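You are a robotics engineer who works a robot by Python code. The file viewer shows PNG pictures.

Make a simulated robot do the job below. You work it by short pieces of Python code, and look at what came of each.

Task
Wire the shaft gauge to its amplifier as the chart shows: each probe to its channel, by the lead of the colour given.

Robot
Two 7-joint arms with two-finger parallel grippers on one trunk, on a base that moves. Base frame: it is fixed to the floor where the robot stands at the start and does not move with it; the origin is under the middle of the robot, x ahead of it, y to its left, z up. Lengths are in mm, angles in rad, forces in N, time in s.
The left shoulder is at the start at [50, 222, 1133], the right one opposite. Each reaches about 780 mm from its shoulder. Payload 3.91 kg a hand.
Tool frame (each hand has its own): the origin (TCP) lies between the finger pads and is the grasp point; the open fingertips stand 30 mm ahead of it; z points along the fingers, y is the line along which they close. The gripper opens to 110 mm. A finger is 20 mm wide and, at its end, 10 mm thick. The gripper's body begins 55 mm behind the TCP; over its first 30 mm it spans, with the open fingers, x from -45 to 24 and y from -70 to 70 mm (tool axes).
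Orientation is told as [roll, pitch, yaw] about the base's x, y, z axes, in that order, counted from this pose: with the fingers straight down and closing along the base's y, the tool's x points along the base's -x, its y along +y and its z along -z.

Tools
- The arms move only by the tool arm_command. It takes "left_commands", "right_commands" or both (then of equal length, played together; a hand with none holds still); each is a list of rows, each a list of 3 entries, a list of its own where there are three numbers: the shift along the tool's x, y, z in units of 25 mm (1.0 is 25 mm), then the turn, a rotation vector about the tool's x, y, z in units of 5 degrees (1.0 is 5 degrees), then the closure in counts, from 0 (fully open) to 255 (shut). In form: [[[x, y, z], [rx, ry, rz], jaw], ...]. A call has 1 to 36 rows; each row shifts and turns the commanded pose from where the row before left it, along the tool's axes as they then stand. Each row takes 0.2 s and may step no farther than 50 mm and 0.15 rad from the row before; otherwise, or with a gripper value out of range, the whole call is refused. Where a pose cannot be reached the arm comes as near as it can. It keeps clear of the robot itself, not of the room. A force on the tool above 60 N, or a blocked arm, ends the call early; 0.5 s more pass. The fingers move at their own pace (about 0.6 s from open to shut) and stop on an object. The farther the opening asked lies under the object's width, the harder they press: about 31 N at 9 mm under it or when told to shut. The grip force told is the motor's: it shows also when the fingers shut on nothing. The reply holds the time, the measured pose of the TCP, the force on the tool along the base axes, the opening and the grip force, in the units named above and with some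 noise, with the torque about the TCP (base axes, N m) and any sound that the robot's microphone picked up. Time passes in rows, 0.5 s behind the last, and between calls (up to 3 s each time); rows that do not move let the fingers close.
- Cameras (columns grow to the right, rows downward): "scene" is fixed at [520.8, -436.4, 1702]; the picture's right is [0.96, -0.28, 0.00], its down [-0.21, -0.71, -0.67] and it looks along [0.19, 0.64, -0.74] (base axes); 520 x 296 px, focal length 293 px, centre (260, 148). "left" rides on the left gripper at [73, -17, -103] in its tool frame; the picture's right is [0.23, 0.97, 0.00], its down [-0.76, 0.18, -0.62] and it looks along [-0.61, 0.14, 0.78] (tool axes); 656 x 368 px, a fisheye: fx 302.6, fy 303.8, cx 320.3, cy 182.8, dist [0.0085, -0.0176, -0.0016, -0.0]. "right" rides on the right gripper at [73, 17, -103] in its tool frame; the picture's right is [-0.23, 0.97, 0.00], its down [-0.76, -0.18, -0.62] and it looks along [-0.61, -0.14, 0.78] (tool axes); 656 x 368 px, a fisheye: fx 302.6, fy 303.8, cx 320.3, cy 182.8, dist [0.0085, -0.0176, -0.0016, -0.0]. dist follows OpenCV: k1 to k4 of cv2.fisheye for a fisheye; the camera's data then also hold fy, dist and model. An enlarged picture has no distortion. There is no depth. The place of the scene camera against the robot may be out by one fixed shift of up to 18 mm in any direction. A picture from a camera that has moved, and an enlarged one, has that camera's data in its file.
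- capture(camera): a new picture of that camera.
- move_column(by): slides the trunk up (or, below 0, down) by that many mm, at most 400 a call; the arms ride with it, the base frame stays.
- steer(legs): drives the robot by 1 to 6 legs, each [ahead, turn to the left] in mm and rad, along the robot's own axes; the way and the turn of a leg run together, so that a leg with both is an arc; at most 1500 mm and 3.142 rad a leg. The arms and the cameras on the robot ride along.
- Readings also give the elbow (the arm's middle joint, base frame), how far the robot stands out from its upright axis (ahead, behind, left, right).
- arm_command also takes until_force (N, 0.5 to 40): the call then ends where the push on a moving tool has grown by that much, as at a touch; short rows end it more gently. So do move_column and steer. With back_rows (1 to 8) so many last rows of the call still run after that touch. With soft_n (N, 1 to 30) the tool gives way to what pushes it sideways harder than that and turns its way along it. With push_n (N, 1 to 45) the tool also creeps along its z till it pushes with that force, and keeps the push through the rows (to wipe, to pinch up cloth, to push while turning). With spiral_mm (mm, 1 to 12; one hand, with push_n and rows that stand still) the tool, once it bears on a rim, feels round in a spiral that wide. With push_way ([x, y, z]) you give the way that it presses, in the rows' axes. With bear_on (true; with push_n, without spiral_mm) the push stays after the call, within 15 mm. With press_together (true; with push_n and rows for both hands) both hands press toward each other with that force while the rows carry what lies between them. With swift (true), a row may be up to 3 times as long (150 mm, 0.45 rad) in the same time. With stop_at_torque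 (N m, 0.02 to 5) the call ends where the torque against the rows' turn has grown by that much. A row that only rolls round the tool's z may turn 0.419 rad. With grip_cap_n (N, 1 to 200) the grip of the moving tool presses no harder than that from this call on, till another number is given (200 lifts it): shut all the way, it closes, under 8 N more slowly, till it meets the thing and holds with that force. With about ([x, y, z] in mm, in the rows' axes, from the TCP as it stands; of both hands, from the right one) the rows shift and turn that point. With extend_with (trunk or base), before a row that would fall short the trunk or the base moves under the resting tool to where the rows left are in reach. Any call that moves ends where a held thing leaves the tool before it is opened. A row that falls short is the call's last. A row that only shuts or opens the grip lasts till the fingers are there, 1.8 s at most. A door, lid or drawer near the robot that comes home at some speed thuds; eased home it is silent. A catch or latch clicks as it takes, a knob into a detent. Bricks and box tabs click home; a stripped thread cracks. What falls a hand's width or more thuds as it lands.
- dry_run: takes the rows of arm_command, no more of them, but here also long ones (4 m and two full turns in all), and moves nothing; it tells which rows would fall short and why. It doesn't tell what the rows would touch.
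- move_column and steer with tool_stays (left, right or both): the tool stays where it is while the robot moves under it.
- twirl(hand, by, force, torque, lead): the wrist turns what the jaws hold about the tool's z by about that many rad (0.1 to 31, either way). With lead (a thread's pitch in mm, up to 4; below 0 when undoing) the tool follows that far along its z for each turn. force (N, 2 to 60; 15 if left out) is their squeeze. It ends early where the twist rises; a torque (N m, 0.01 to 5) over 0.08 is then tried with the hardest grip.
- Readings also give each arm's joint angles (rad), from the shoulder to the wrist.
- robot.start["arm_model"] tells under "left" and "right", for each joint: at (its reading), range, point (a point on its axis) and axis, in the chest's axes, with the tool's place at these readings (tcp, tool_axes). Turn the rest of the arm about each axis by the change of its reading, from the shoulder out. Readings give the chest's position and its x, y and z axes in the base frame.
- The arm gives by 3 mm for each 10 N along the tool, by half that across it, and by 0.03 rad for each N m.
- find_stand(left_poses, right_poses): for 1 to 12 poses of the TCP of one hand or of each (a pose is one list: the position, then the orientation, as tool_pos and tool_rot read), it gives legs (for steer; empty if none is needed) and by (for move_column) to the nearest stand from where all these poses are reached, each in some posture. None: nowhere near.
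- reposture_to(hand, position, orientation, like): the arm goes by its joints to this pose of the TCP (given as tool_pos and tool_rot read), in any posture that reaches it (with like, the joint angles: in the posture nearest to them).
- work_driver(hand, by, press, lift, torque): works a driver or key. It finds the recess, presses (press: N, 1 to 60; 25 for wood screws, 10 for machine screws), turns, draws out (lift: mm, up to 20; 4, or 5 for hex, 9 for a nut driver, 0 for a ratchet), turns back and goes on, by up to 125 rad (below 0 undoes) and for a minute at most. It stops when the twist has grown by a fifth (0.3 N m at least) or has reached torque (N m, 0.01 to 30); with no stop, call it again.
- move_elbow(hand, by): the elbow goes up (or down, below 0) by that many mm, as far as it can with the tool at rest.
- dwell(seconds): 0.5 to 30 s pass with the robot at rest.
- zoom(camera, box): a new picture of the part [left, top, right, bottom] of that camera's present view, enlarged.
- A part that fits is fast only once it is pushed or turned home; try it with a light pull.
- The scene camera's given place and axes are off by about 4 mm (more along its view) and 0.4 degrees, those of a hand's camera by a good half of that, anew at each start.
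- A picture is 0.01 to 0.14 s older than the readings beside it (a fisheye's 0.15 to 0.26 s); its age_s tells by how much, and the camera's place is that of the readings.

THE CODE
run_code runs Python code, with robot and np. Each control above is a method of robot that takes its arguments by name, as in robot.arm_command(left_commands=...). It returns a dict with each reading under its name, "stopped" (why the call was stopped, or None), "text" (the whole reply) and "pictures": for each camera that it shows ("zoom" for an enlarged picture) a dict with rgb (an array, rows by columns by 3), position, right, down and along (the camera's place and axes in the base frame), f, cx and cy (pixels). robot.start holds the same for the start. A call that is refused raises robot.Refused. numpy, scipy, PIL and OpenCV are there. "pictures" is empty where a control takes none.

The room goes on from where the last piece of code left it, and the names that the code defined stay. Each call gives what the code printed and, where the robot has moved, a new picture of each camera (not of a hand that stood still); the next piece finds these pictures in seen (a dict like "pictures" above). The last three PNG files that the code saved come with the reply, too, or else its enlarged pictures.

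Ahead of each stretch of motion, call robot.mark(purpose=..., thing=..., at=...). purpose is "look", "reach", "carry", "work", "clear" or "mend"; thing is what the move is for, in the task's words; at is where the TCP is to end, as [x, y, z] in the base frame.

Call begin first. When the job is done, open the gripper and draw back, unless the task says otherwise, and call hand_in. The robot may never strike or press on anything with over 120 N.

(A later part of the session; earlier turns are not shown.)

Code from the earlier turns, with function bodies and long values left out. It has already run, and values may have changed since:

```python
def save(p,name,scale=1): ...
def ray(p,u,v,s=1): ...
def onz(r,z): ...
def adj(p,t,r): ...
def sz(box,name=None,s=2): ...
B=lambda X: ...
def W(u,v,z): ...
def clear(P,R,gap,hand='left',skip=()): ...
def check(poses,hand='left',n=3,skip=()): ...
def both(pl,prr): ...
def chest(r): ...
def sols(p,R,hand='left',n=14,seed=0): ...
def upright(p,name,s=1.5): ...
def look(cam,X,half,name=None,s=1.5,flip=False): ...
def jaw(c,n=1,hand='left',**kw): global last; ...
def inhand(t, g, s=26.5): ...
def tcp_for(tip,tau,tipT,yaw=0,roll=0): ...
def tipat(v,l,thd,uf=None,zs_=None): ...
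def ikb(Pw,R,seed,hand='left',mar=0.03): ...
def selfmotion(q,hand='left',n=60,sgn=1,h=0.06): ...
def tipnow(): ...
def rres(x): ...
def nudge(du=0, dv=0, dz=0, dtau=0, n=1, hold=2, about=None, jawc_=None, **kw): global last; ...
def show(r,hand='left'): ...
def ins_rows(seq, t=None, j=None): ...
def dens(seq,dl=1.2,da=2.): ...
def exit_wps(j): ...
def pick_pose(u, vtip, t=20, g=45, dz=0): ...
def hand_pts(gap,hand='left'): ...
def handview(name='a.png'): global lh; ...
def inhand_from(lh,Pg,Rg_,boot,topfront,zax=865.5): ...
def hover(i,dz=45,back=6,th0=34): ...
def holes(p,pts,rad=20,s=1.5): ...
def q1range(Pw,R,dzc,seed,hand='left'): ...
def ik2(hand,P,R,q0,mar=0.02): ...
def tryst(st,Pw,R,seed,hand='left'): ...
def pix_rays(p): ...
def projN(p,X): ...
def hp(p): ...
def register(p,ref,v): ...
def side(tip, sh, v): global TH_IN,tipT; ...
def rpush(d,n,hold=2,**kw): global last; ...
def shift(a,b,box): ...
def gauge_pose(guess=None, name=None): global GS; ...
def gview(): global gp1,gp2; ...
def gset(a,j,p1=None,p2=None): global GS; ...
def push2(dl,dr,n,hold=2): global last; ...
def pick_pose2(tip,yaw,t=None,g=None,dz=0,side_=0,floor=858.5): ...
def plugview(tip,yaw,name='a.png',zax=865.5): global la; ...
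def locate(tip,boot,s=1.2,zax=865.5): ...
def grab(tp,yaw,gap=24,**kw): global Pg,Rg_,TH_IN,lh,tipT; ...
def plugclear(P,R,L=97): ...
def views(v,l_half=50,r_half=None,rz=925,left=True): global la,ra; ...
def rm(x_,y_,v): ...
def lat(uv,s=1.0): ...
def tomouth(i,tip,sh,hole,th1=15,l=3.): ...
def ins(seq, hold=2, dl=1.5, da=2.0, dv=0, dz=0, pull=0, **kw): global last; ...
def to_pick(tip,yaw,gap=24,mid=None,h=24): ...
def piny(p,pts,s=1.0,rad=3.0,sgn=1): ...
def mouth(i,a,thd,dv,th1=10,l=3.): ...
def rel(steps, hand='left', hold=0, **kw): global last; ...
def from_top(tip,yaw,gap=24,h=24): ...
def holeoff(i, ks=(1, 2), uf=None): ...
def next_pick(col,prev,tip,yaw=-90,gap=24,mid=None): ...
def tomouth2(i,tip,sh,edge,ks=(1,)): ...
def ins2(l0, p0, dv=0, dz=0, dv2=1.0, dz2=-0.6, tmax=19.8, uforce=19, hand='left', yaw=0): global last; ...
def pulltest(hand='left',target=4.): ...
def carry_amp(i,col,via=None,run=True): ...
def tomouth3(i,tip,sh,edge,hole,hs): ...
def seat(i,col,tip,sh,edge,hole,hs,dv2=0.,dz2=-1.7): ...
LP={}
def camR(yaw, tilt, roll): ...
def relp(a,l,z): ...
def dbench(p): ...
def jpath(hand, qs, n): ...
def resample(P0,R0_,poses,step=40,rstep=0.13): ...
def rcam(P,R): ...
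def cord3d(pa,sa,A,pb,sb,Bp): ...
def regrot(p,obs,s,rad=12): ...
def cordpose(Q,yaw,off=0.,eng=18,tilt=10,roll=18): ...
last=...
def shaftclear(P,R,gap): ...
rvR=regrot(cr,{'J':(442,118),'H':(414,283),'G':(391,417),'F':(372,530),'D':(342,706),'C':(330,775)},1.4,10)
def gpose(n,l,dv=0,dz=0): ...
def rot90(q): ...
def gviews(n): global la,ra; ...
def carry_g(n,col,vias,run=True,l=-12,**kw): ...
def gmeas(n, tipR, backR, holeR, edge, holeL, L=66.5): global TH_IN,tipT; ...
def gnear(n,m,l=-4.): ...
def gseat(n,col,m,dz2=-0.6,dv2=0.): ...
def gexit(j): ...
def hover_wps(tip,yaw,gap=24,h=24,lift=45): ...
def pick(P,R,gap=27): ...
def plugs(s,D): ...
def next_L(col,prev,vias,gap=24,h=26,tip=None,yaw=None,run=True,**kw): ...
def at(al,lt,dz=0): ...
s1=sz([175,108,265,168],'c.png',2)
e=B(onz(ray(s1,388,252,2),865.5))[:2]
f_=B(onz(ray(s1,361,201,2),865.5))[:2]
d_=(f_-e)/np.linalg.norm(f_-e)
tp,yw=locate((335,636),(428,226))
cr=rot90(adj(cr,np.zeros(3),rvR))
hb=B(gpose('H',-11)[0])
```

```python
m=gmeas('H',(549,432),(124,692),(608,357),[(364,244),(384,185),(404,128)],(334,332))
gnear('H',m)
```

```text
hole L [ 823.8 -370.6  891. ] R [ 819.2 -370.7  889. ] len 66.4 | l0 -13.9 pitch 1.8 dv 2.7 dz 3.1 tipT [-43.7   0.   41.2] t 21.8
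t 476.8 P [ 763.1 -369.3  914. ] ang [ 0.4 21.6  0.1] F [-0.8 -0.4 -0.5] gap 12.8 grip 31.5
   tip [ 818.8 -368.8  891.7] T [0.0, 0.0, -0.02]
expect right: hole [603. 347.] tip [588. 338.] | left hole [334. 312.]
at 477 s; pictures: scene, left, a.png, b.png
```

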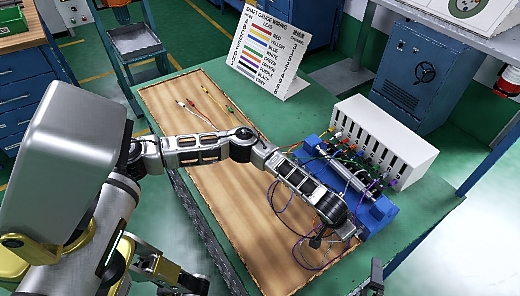

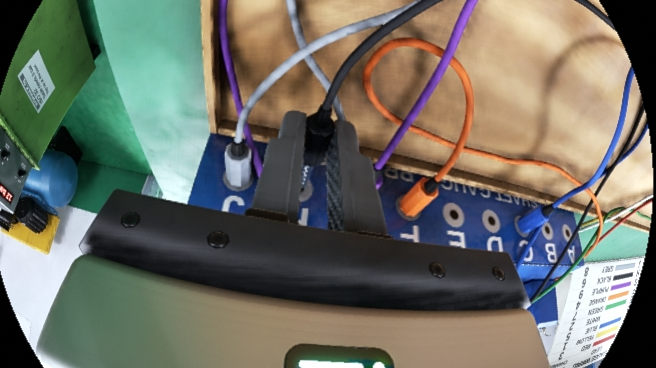

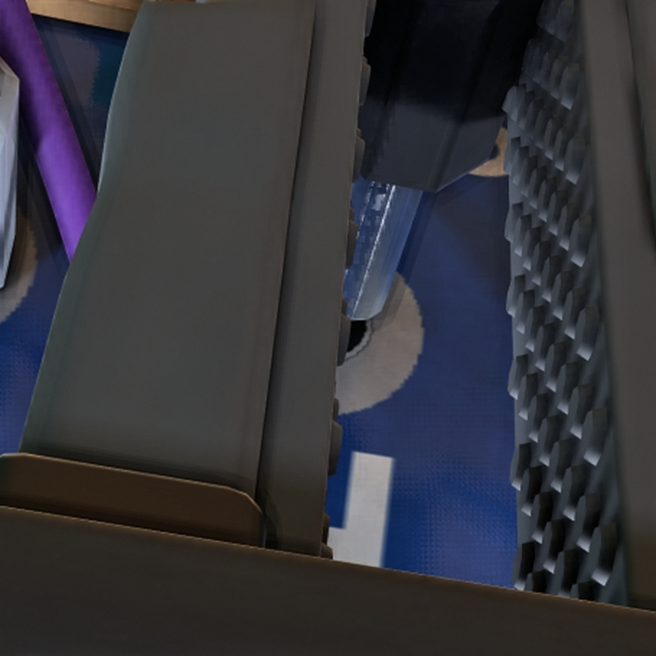

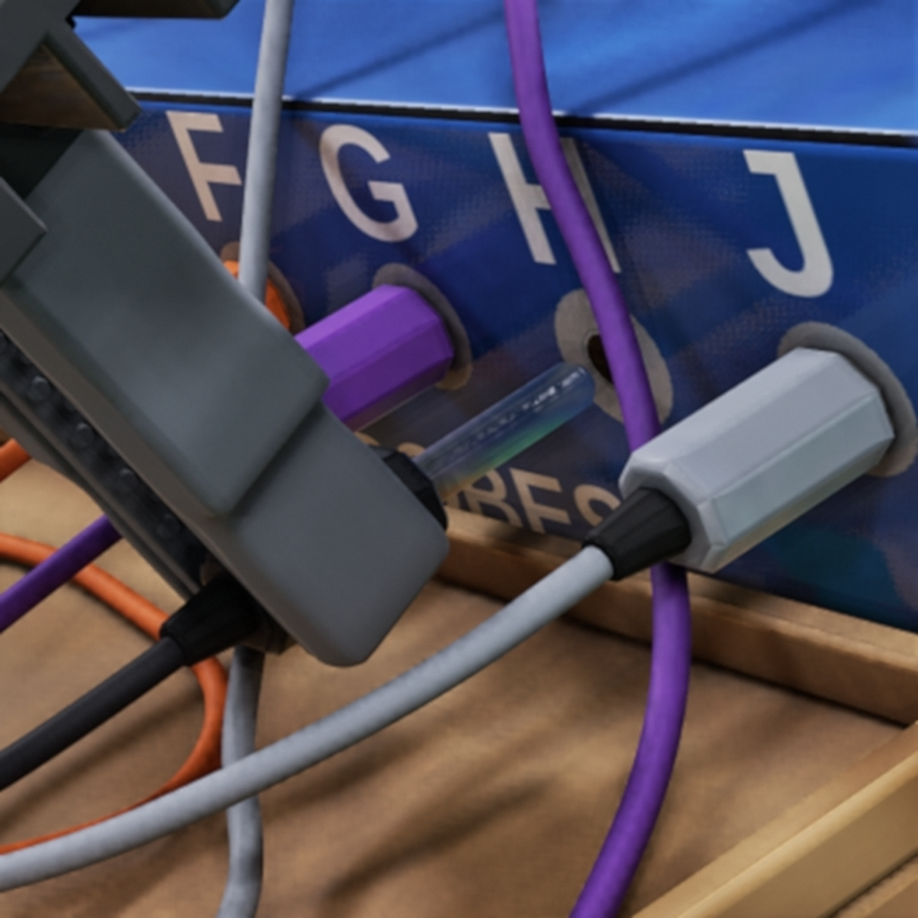

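```python
m=gmeas('H',(579,379),(173,646),(610,360),[(381,312),(402,251),(423,192)],(337,324))
if abs(m[2])<2.5 and abs(m[3])<2.5: gseat('H','black',m,dz2=0.1)
s1=sz([160,78,260,148],'c.png',2)
```

```text
hole L [ 821.5 -370.8  891. ] R [ 819.2 -370.8  888.7] len 65.8 | l0 -4.9 pitch -0.2 dv -0.5 dz 0.1 tipT [-41.2   0.   41.2] t 21.4
t 482.6 P [ 796.  -371.3  914.2] ang [ 0.  21.2  0.1] F [-3.4 -0.2  3.5] gap 12.8 grip 30.7
    ['heard: snap', "stopped in row 26 (left hand): the force on the tool changed by as much as was asked; the commanded pose now lies on the row's line, as far along as the tool got"]
   T [-0.03, 0.15, 0.07] 26
t 483.4 P [ 795.5 -371.3  913.7] ang [ 0.3 21.9 -0.1] F [ 3.  -2.4  2.5] gap 12.8 grip 31.2
   T [-0.09, 0.06, -0.15]
expect right: hole [603. 347.] tip [776. 234.] | left hole [331. 319.]
at 483 s; pictures: scene, left, a.png, b.png, c.png
```

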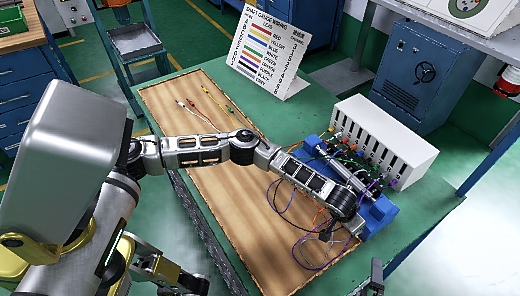

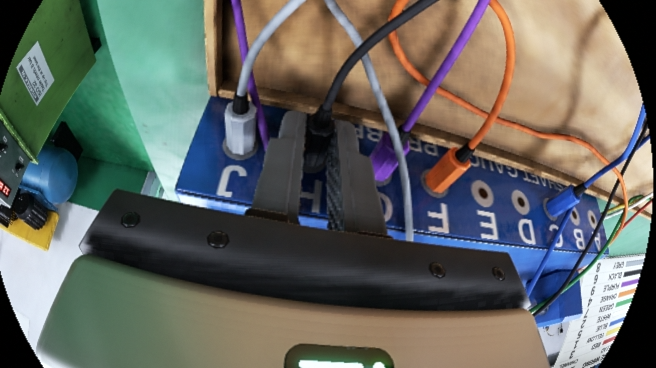

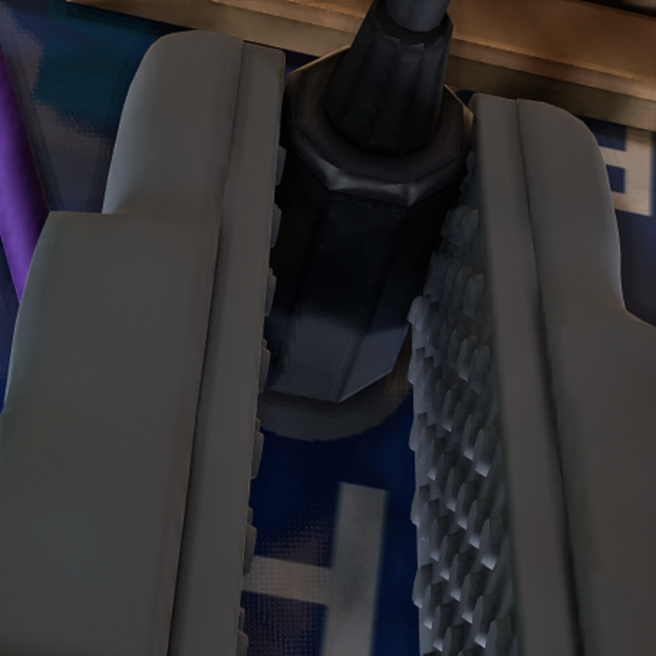

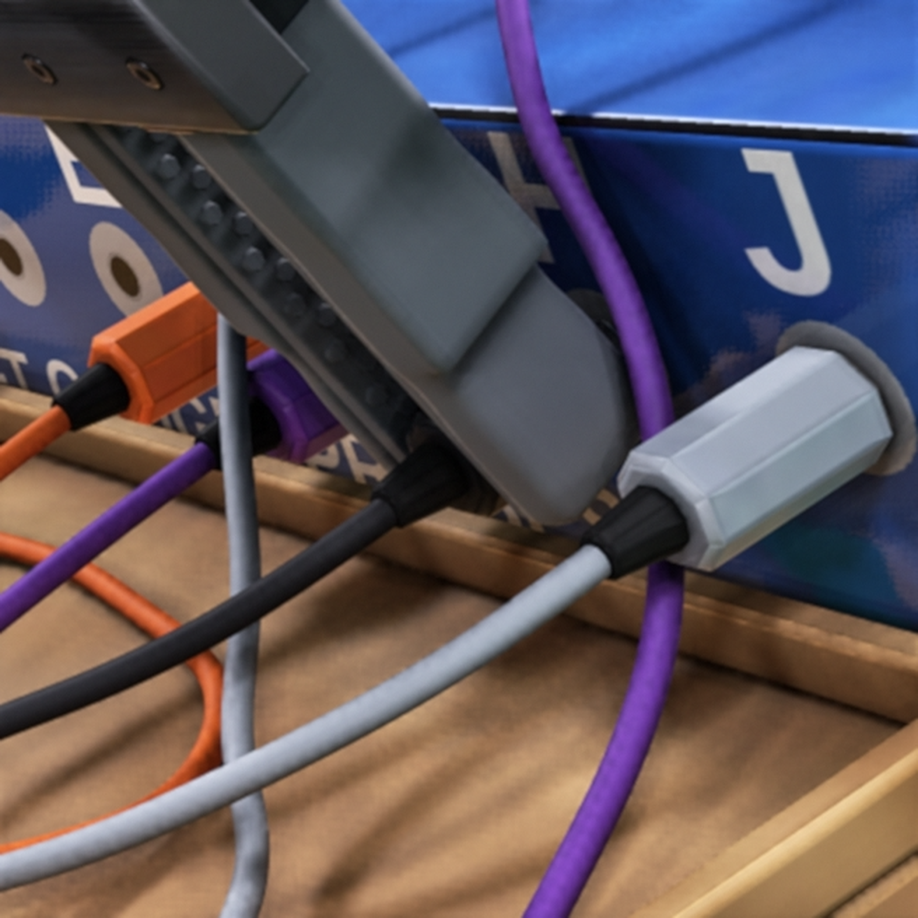

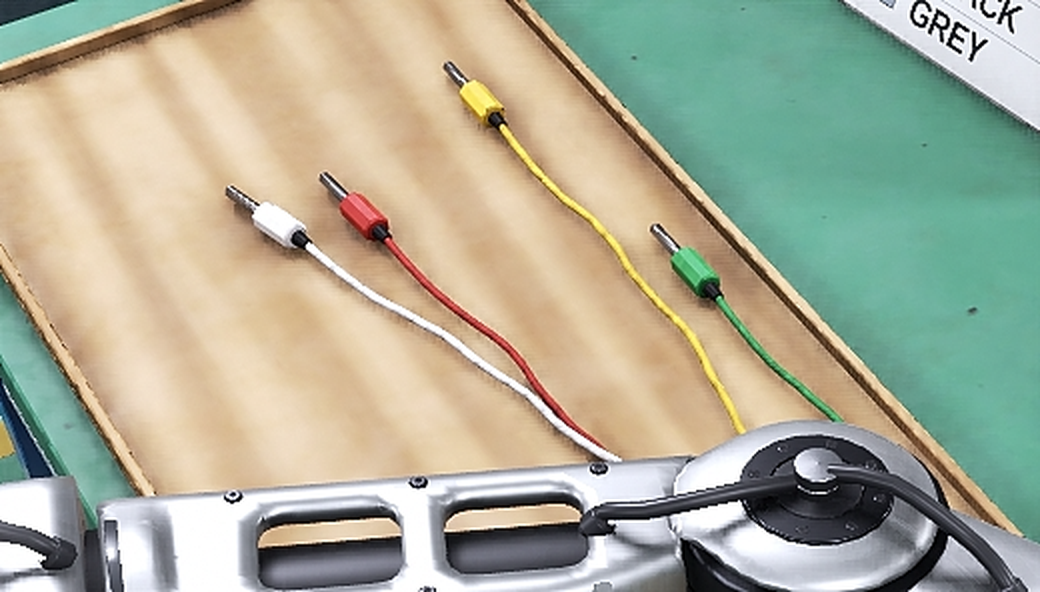

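```python
plugs(s1,{'red':((323,177),(388,238)),'white':((229,190),(307,244)),'yellow':((448,66),(503,126)),'green':((654,228),(718,297))})
next_L('white','black lead in probe socket H',[((715,-100,1010),35),((670,200,995),78)])
```

```text
red [652. 475.] [660. 410.] 97 65
white [607. 492.] [623. 429.] 105 66
yellow [751. 527.] [752. 461.] 91 65
green [779. 341.] [779. 276.] 91 65
clear [(25.2, 20, ('finger', 'tray')), (31.7, 20, ('finger', 'table')), (33.5, 0, ('finger', 'gauge'))]
22 every row is in reach
t 484.4 P [ 795.6 -371.   913.8] ang [ 0.4 21.8 -0.3] F [0.1 1.4 0.5] gap 23.7 grip 0.1
t 489.5 P [617.7 439.8 921.6] ang [104.6  20.5  -0.2] F [-0.2 -0.  -0.4] gap 23.8 grip 0.0
[1.454, 2.264, -1.669, 1.374, 1.323, -1.426, 1.677]
expect tip [341.6 617.8] boot [459.6 201.1]
at 490 s; pictures: scene, left, a.png
```

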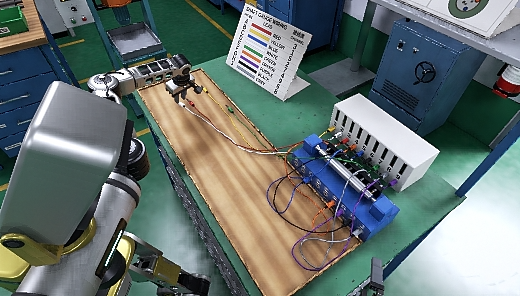

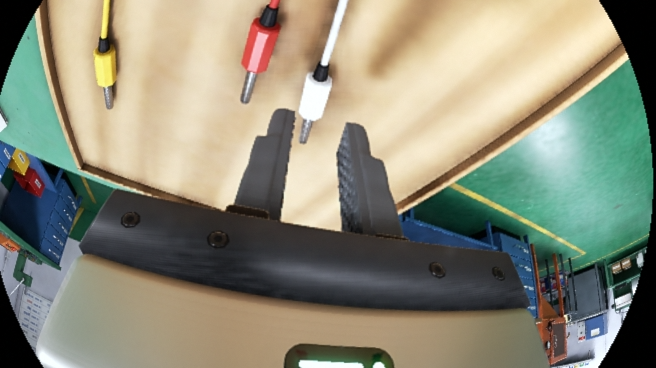

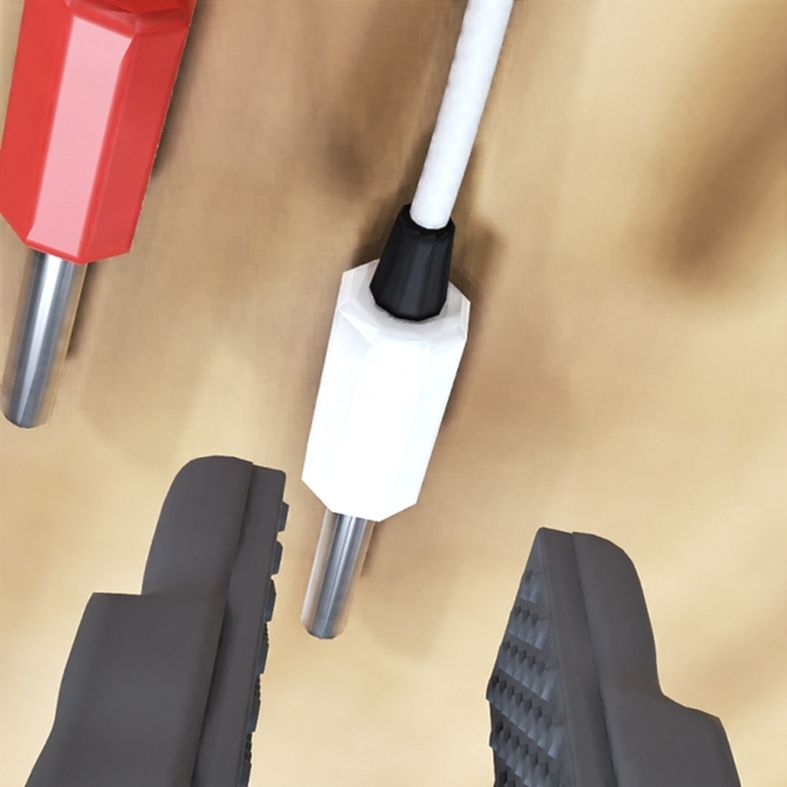

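```python
tp,yw=locate((322,628),(431,216))
grab(tp,yw,gap=24); save(lh,'g.png',0.8); s2=sz([230,125,370,240],'c.png',2)
cr=look('right',W(790,-170,900),55,None); cr=rot90(adj(cr,np.zeros(3),rvR)); save(cr,'b.png',1.3)
```

```text
tip [607.8 494.9] yaw 104.6 len 67.6
t 490.6 P [623.  439.8 896.1] ang [104.4  19.9   0.1] F [0.4 0.1 0.2] gap 23.8 grip 0.0
t 492.6 P [621.5 442.9 890.5] ang [104.4  19.9   0.1] F [ 0.1 -0.   0.4] gap 23.8 grip 0.0
    ["stopped in row 7 (left hand): the force on the tool changed by as much as was asked; the commanded pose now lies on the row's line, as far along as the tool got"]
t 493.3 P [621.5 442.9 890.4] ang [104.4  19.9   0.1] F [-0.1 -0.6 -0.9] gap 13.1 grip 30.7
tipT [-42.1   0.   41.8] 19.93893127055264
at 493 s; pictures: scene, left, g.png, c.png, b.png
```

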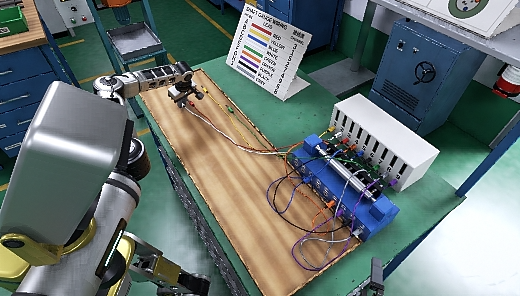

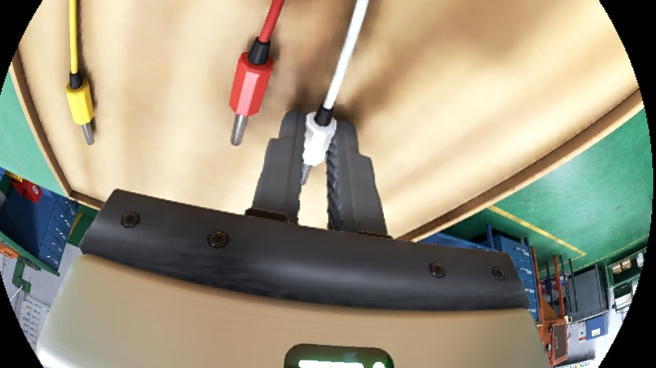

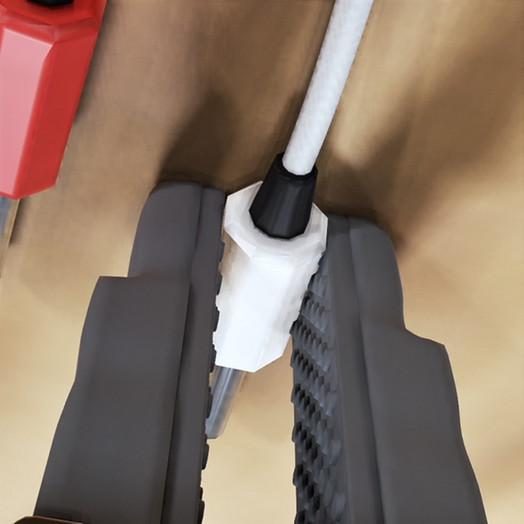

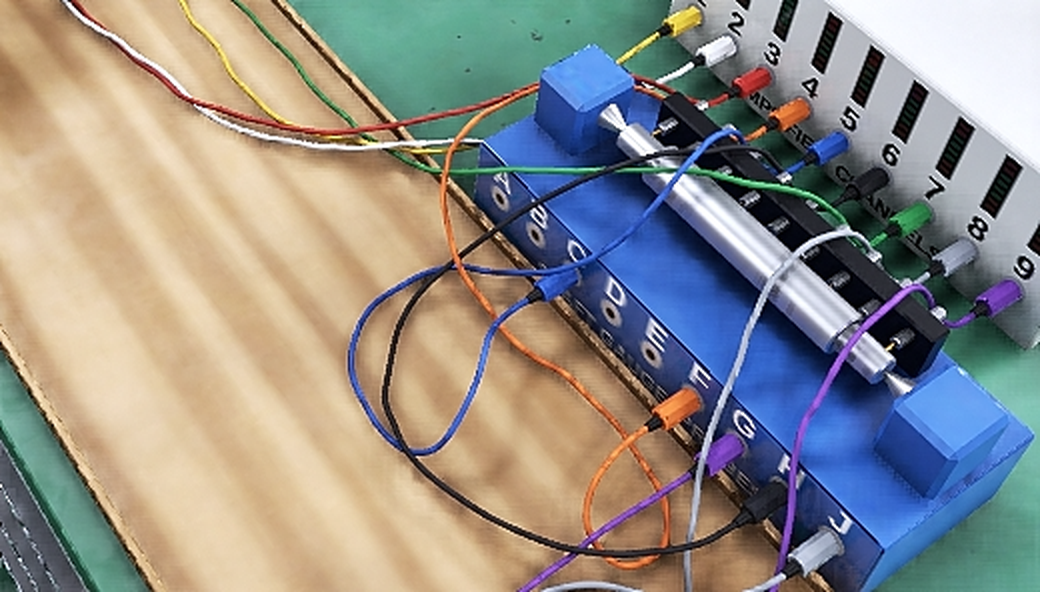

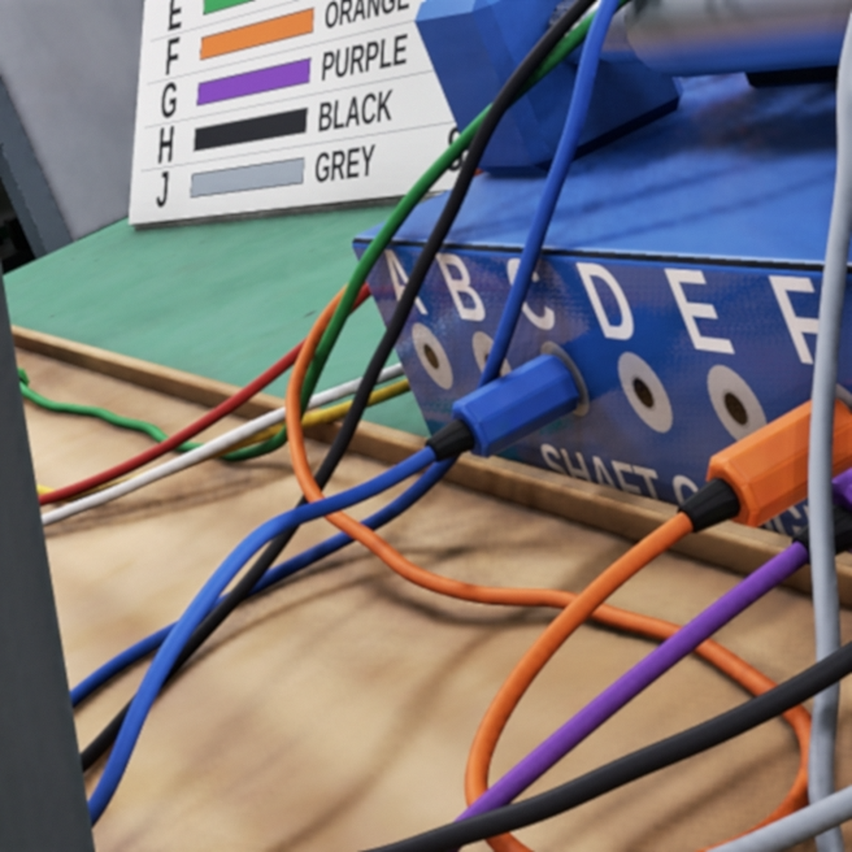

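```python
hb=B(gpose('D',-11)[0])
carry_g('D','white',[((615,300,965),90),((635,20,968),48),((705,-190,958),8),((hb[0]-3,hb[1],945),0.4)],l=-11,step=42,blend=24)
```

```text
clear [(24.8, 18, ('finger', 'tray')), (31.3, 18, ('finger', 'table')), (42.0, 18, ('finger', 'rimB'))]
23 every row is in reach
t 498.0 P [ 756.2 -218.7  911.7] ang [ 0.8 20.2 -0.1] F [ 0.2 -0.5  0. ] gap 13.1 grip 30.7
[1.342, 0.963, -1.382, 1.695, 1.094, -1.536, 1.436] tip [ 810.1 -218.1  887. ]
expect right: hole [616. 378.] tip [582. 425.] | left hole [335. 309.]
at 498 s; pictures: scene, left, a.png, b.png
```

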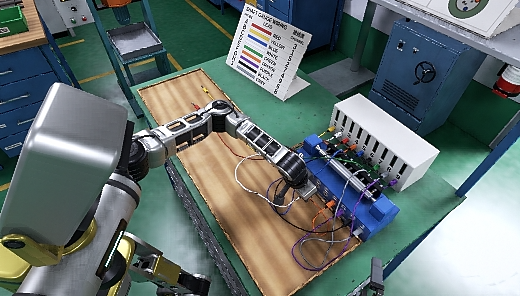

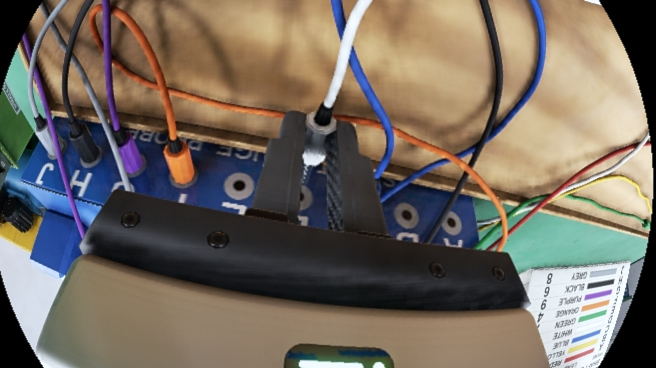

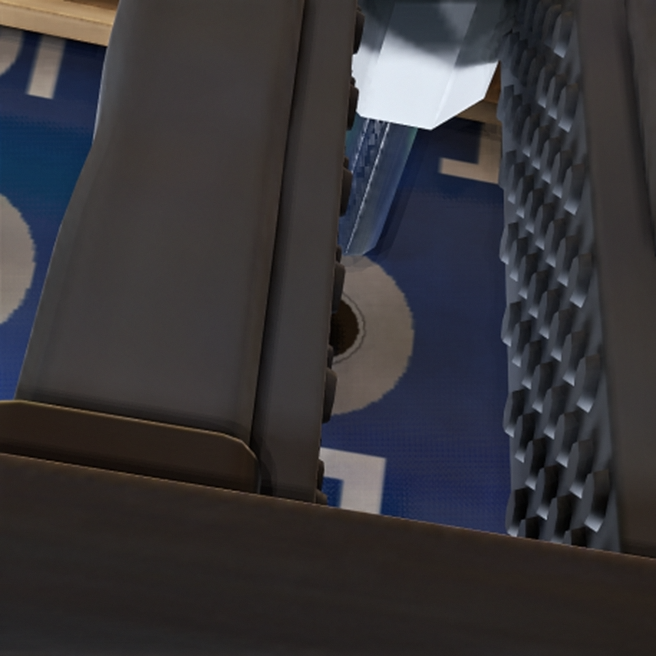

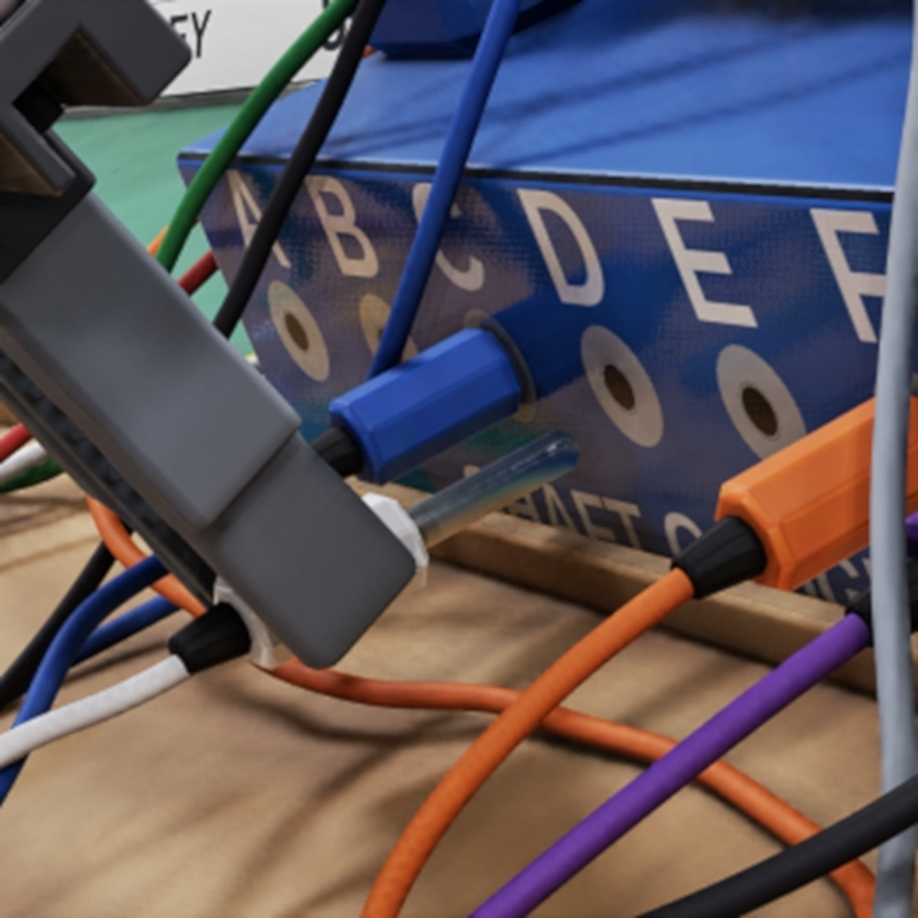

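```python
m=gmeas('D',(565,446),(178,659),(619,386),[(374,246),(395,186),(416,130)],(328,328))
gnear('D',m)
```

```text
hole L [ 822.1 -219.5  891. ] R [ 818.  -217.7  889.1] len 66.1 | l0 -12.0 pitch 1.6 dv 0.8 dz 3.7 tipT [-42.3   0.   41.2] t 21.8
t 499.2 P [ 763.9 -217.8  913.5] ang [ 0.7 21.5  0.2] F [-0.7  0.7  0.2] gap 13.1 grip 30.8
   tip [ 818.4 -216.9  890.6] T [0.02, 0.02, -0.02]
expect right: hole [617. 378.] tip [614. 376.] | left hole [334. 313.]
at 499 s; pictures: scene, left, a.png, b.png
```

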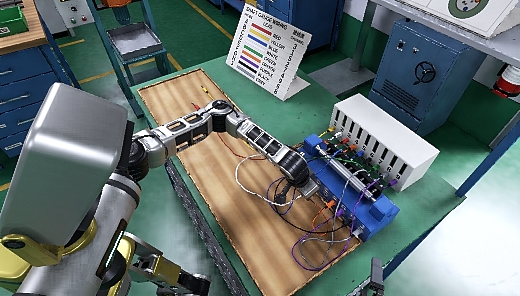

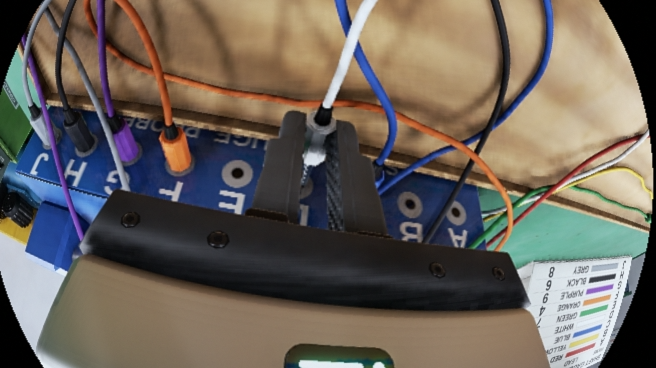

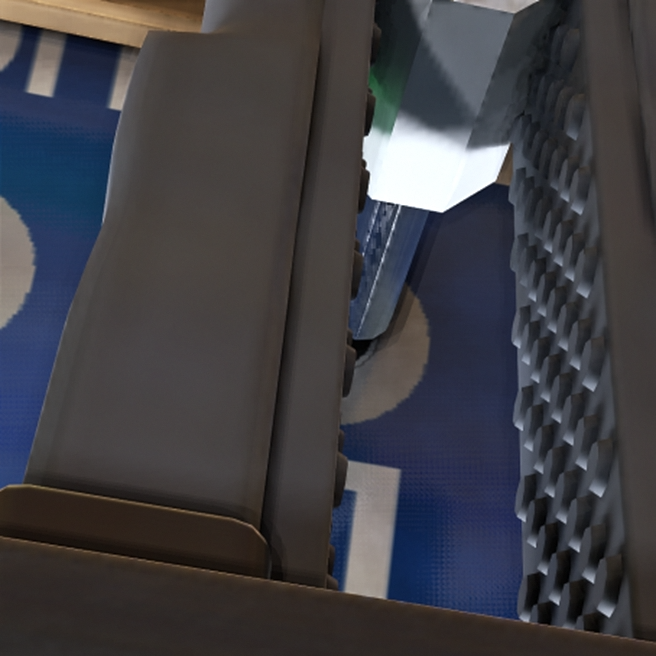

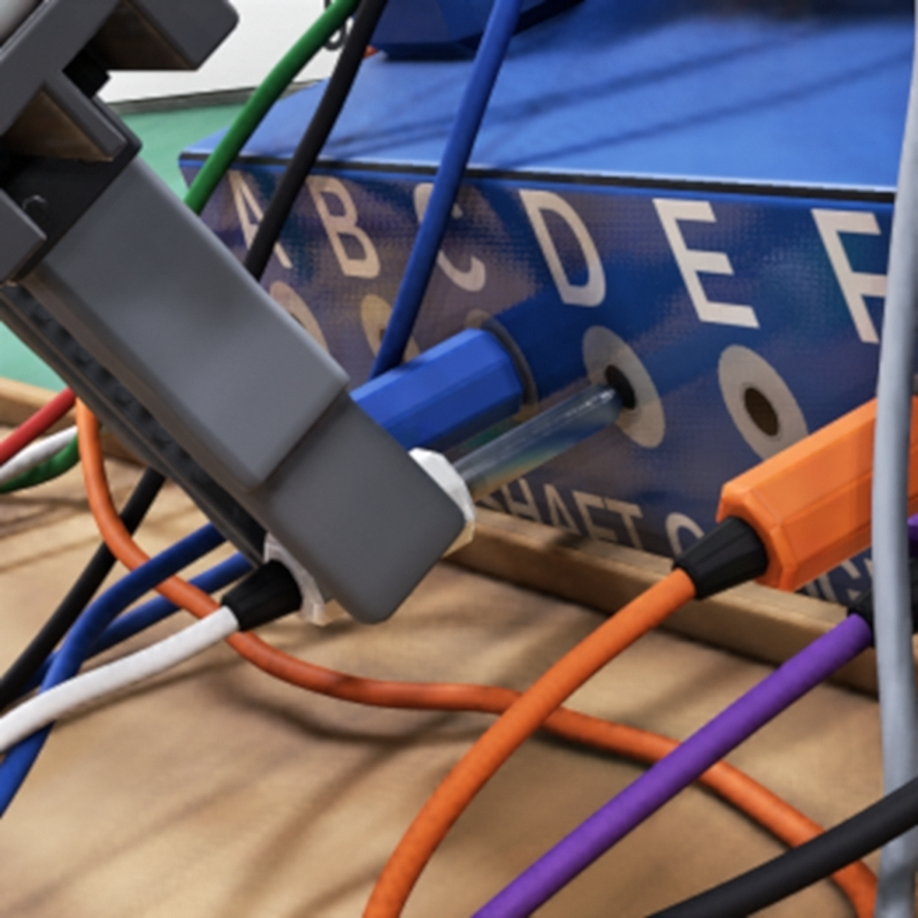

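```python
m=gmeas('D',(607,396),(231,611),(620,386),[(387,330),(409,270),(430,212)],(341,337))
print(m)
import inspect
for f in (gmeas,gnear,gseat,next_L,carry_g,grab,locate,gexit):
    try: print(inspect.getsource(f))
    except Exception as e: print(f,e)
```

```text
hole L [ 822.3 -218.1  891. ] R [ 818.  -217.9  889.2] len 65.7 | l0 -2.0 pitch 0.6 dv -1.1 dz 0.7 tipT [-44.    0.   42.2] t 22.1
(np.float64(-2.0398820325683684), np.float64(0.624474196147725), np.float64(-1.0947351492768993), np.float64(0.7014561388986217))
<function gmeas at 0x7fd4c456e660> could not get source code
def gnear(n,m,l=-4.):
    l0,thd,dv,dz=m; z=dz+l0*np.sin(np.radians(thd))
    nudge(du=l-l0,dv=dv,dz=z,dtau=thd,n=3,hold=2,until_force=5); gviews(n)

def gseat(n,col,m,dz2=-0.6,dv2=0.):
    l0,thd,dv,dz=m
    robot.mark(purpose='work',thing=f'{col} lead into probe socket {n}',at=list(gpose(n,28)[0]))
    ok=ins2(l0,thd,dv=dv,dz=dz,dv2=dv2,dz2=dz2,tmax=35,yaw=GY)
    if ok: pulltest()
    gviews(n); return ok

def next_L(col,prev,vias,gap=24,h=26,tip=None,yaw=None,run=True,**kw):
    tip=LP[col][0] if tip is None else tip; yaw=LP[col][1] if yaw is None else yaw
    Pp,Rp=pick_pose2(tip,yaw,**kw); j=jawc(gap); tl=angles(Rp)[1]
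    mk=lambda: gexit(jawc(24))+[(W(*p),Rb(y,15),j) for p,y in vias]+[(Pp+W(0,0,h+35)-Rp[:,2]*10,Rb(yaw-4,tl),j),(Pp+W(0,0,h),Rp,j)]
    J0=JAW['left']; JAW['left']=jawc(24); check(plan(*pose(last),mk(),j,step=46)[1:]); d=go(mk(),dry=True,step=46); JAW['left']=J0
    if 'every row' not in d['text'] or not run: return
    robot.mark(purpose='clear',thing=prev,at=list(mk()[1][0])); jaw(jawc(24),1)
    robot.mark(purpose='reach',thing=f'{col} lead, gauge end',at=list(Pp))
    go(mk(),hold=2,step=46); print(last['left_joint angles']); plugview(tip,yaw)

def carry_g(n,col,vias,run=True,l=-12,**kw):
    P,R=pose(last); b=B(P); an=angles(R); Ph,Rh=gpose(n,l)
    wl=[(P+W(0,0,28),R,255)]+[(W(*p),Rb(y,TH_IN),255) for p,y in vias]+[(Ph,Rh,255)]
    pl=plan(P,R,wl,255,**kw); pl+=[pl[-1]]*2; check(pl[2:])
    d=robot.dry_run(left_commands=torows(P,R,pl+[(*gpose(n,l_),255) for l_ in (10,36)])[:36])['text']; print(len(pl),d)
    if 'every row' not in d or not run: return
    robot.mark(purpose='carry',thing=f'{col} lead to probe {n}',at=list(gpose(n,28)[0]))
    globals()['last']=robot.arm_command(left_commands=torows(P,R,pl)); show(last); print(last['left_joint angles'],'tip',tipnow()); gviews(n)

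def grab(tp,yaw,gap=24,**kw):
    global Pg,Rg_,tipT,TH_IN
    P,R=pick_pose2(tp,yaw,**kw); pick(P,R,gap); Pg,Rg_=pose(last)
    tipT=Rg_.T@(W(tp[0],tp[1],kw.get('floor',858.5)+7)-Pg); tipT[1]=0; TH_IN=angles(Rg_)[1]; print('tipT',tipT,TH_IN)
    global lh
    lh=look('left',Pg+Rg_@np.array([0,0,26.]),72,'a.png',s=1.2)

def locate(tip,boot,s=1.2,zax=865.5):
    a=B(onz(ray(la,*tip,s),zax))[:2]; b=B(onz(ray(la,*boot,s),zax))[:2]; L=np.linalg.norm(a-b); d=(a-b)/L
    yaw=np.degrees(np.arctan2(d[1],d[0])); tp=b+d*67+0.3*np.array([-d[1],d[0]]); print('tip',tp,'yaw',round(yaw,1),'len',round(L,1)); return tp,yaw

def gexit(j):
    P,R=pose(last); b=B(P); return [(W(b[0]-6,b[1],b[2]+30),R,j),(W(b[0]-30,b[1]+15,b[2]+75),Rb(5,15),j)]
at 499 s; pictures: none, as the robot has not moved
```

```python
ok=gseat('D','white',m,dz2=0.1); print(ok)
```

```text
t 504.7 P [ 794.6 -218.4  915.2] ang [ 0.4 21.9  0.6] F [-4.3  1.1  0.6] gap 13.1 grip 31.6
    ['heard: snap', "stopped in row 25 (left hand): the force on the tool changed by as much as was asked; the commanded pose now lies on the row's line, as far along as the tool got"]
   T [0.05, 0.27, 0.02] 25
t 505.6 P [ 794.4 -218.4  914.9] ang [ 0.6 22.4  0.6] F [ 2.4  2.  -2.8] gap 13.1 grip 30.7
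   T [0.06, 0.29, 0.04]
expect right: hole [617. 378.] tip [789. 262.] | left hole [331. 320.]
True
at 506 s; pictures: scene, left, a.png, b.png
```

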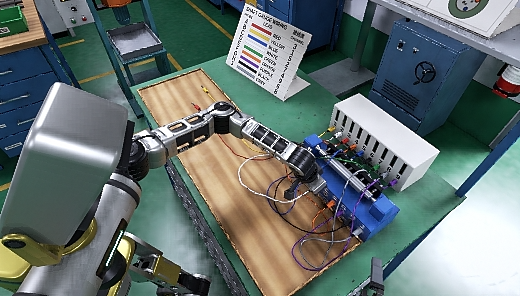

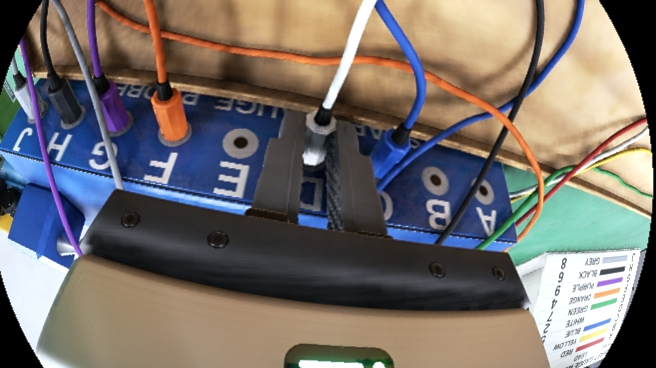

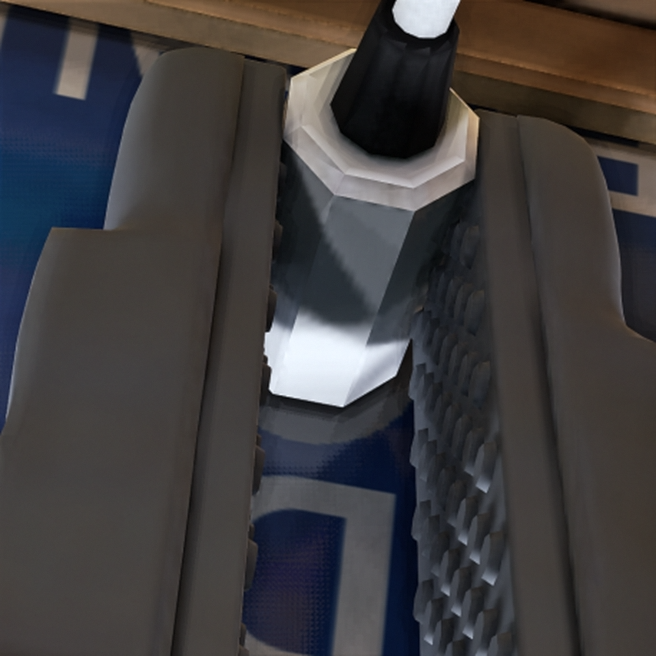

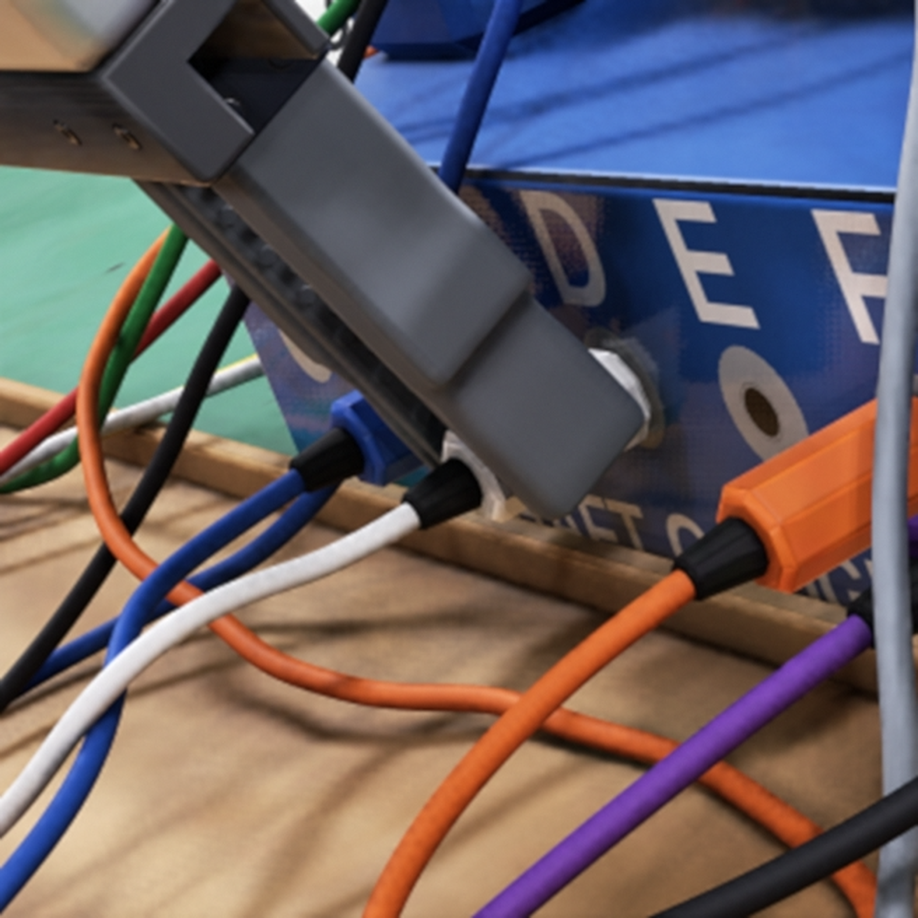

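```python
print(last['text'][:900])
s1=sz([160,78,260,148],'c.png',2)
print(LP)
```

```text
time: 505.6
left_tool_pos: [823.4, 28.7, 914.9]
left_tool_rot: [0.01, -0.391, 0.313]
left_wrist_force: [1.7, 2.6, -2.8]
left_mean force: [1.19, 2.28, -2.17]
left_wrist_torque: [-0.03, 0.29, 0.04]
left_finger_gap: 13.1
left_grip_force: 30.7
left_joint angles: [1.349, 0.927, -1.37, 1.555, 1.056, -1.504, 1.332]
left_elbow: [586.5, 239.7, 1089.3]
right_tool_pos: [792.9, -317.2, 1015.1]
right_tool_rot: [-1.207, 0.003, 2.47]
right_wrist_force: [-0.5, -0.9, 0.4]
right_mean force: [-0.07, -0.03, 0.1]
right_wrist_torque: [-0.01, -0.01, -0.02]
right_finger_gap: 110.1
right_grip_force: 0.0
right_joint angles: [1.34, 0.241, -1.169, 0.806, -0.955, 0.895, 0.431]
right_elbow: [399.1, -468.7, 1068.2]
left joints allow a turn about the tool's z of: [4.363, -1.745]
trunk travel left (down, up): [-368.0, 114.0]
robot x, y, heading: [189.0, -82.6, -0.399]
stands out: [714.0, 293.0, 515.0, 347.0]
chest posit
{'yellow': (array([750.9, 526.5]), np.float64(90.94969567490905)), 'red': (array([652.4, 474.7]), np.float64(96.56879335658007)), 'white': (array([606.5, 492.1]), np.float64(104.51526150037358)), 'green': (array([778.7, 340.7]), np.float64(90.62083710937802)), 'grey': (array([711. , 268.3]), np.float64(84.04647432127007)), 'purple': (array([721.7, 274.3]), np.float64(95.39118628421207)), 'orange': (array([537.2, 364.4]), np.float64(112.94148039657955)), 'blue': (array([583.1, 317.9]), np.float64(112.9085115602947)), 'black': (array([636.7, 294.4]), np.float64(82.97368884214418))}
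at 506 s; pictures: c.png
```

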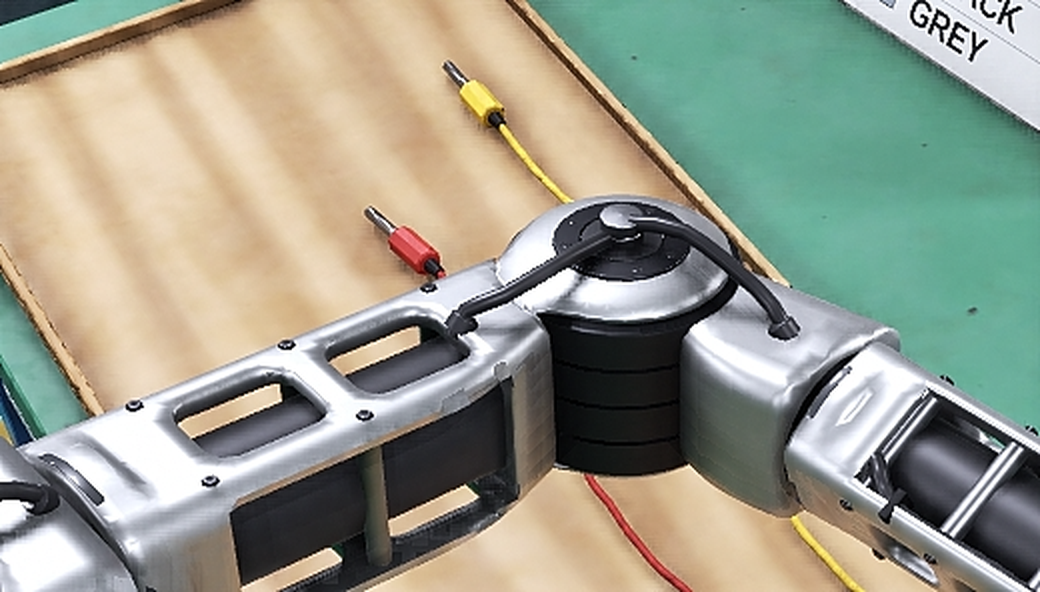

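```python
plugs(s1,{'red':((367,209),(443,274)),'yellow':((447,63),(502,126))})
next_L('red','white lead in probe socket D',[((715,-100,1010),35),((670,200,995),78)],gap=24)
```

```text
red [661. 437.] [671. 368.] 99 70
yellow [752. 529.] [752. 461.] 90 68
clear [(25.2, 18, ('finger', 'tray')), (31.7, 18, ('finger', 'table')), (33.0, 0, ('finger', 'gauge'))]
20 every row is in reach
t 506.3 P [ 792.1 -220.2  916.3] ang [ 0.6 22.9  0.2] F [0.4 0.3 0.4] gap 23.9 grip 0.0
t 510.7 P [666.3 386.5 914.8] ang [98.7 19.8  0. ] F [-0.9  0.5  0.5] gap 23.9 grip 0.1
[1.414, 2.145, -1.658, 1.429, 1.34, -1.421, 1.756]
expect tip [341.  617.7] boot [463.6 194.1]
at 511 s; pictures: scene, left, a.png
```

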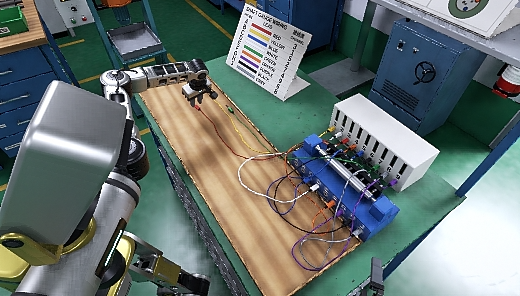

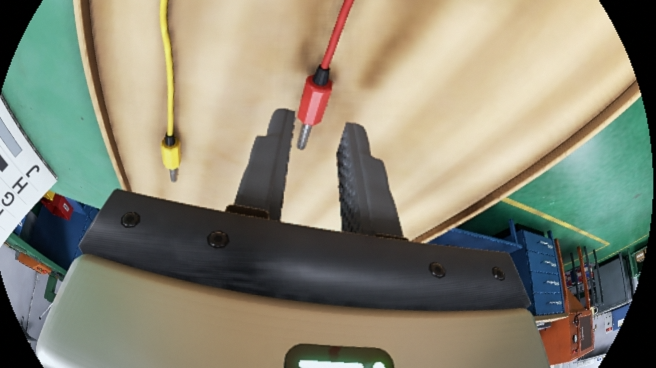

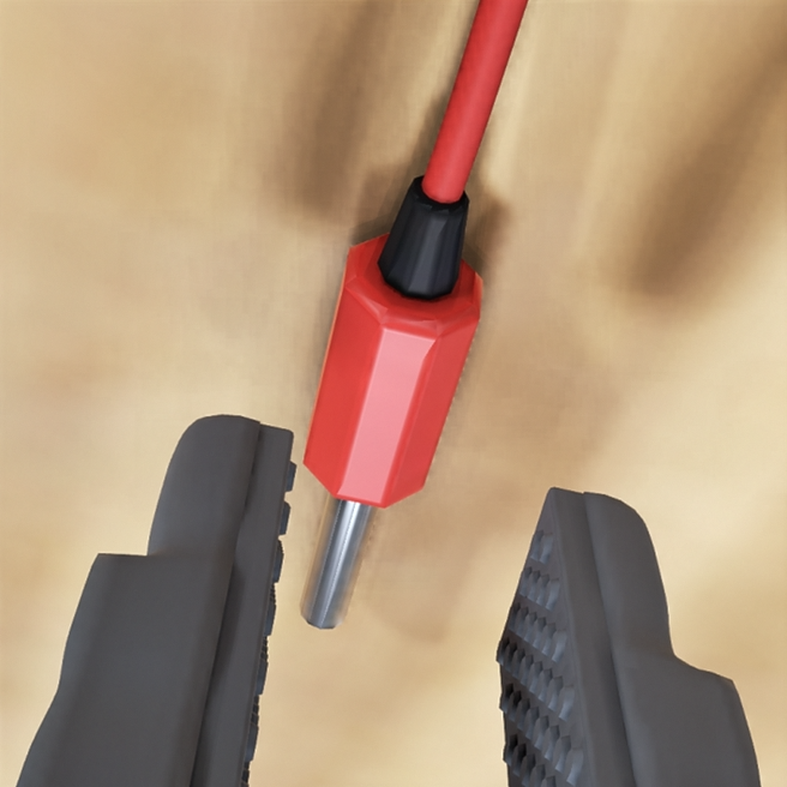

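```python
tp,yw=locate((321,616),(443,192)); grab(tp,yw,gap=24)
cr=rot90(adj(look('right',W(790,-140,900),55,None),np.zeros(3),rvR))
s2=sz([190,90,370,240],'c.png',2)
```

```text
tip [662.9 438.1] yaw 98.1 len 67.2
t 511.6 P [673.7 380.3 897. ] ang [98.4 19.8 -0. ] F [-0.   0.3 -0.1] gap 23.9 grip 0.2
t 513.6 P [671.4 383.2 890.4] ang [98.1 20.2  0. ] F [ 0.3 -1.3 -0.5] gap 23.9 grip 0.1
    ["stopped in row 7 (left hand): the force on the tool changed by as much as was asked; the commanded pose now lies on the row's line, as far along as the tool got"]
t 514.3 P [671.5 383.2 890.4] ang [98.1 20.2  0. ] F [1.1 0.4 0.3] gap 12.7 grip 31.1
tipT [-43.5   0.   42.6] 20.225410168118046
at 514 s; pictures: scene, left, a.png, c.png
```

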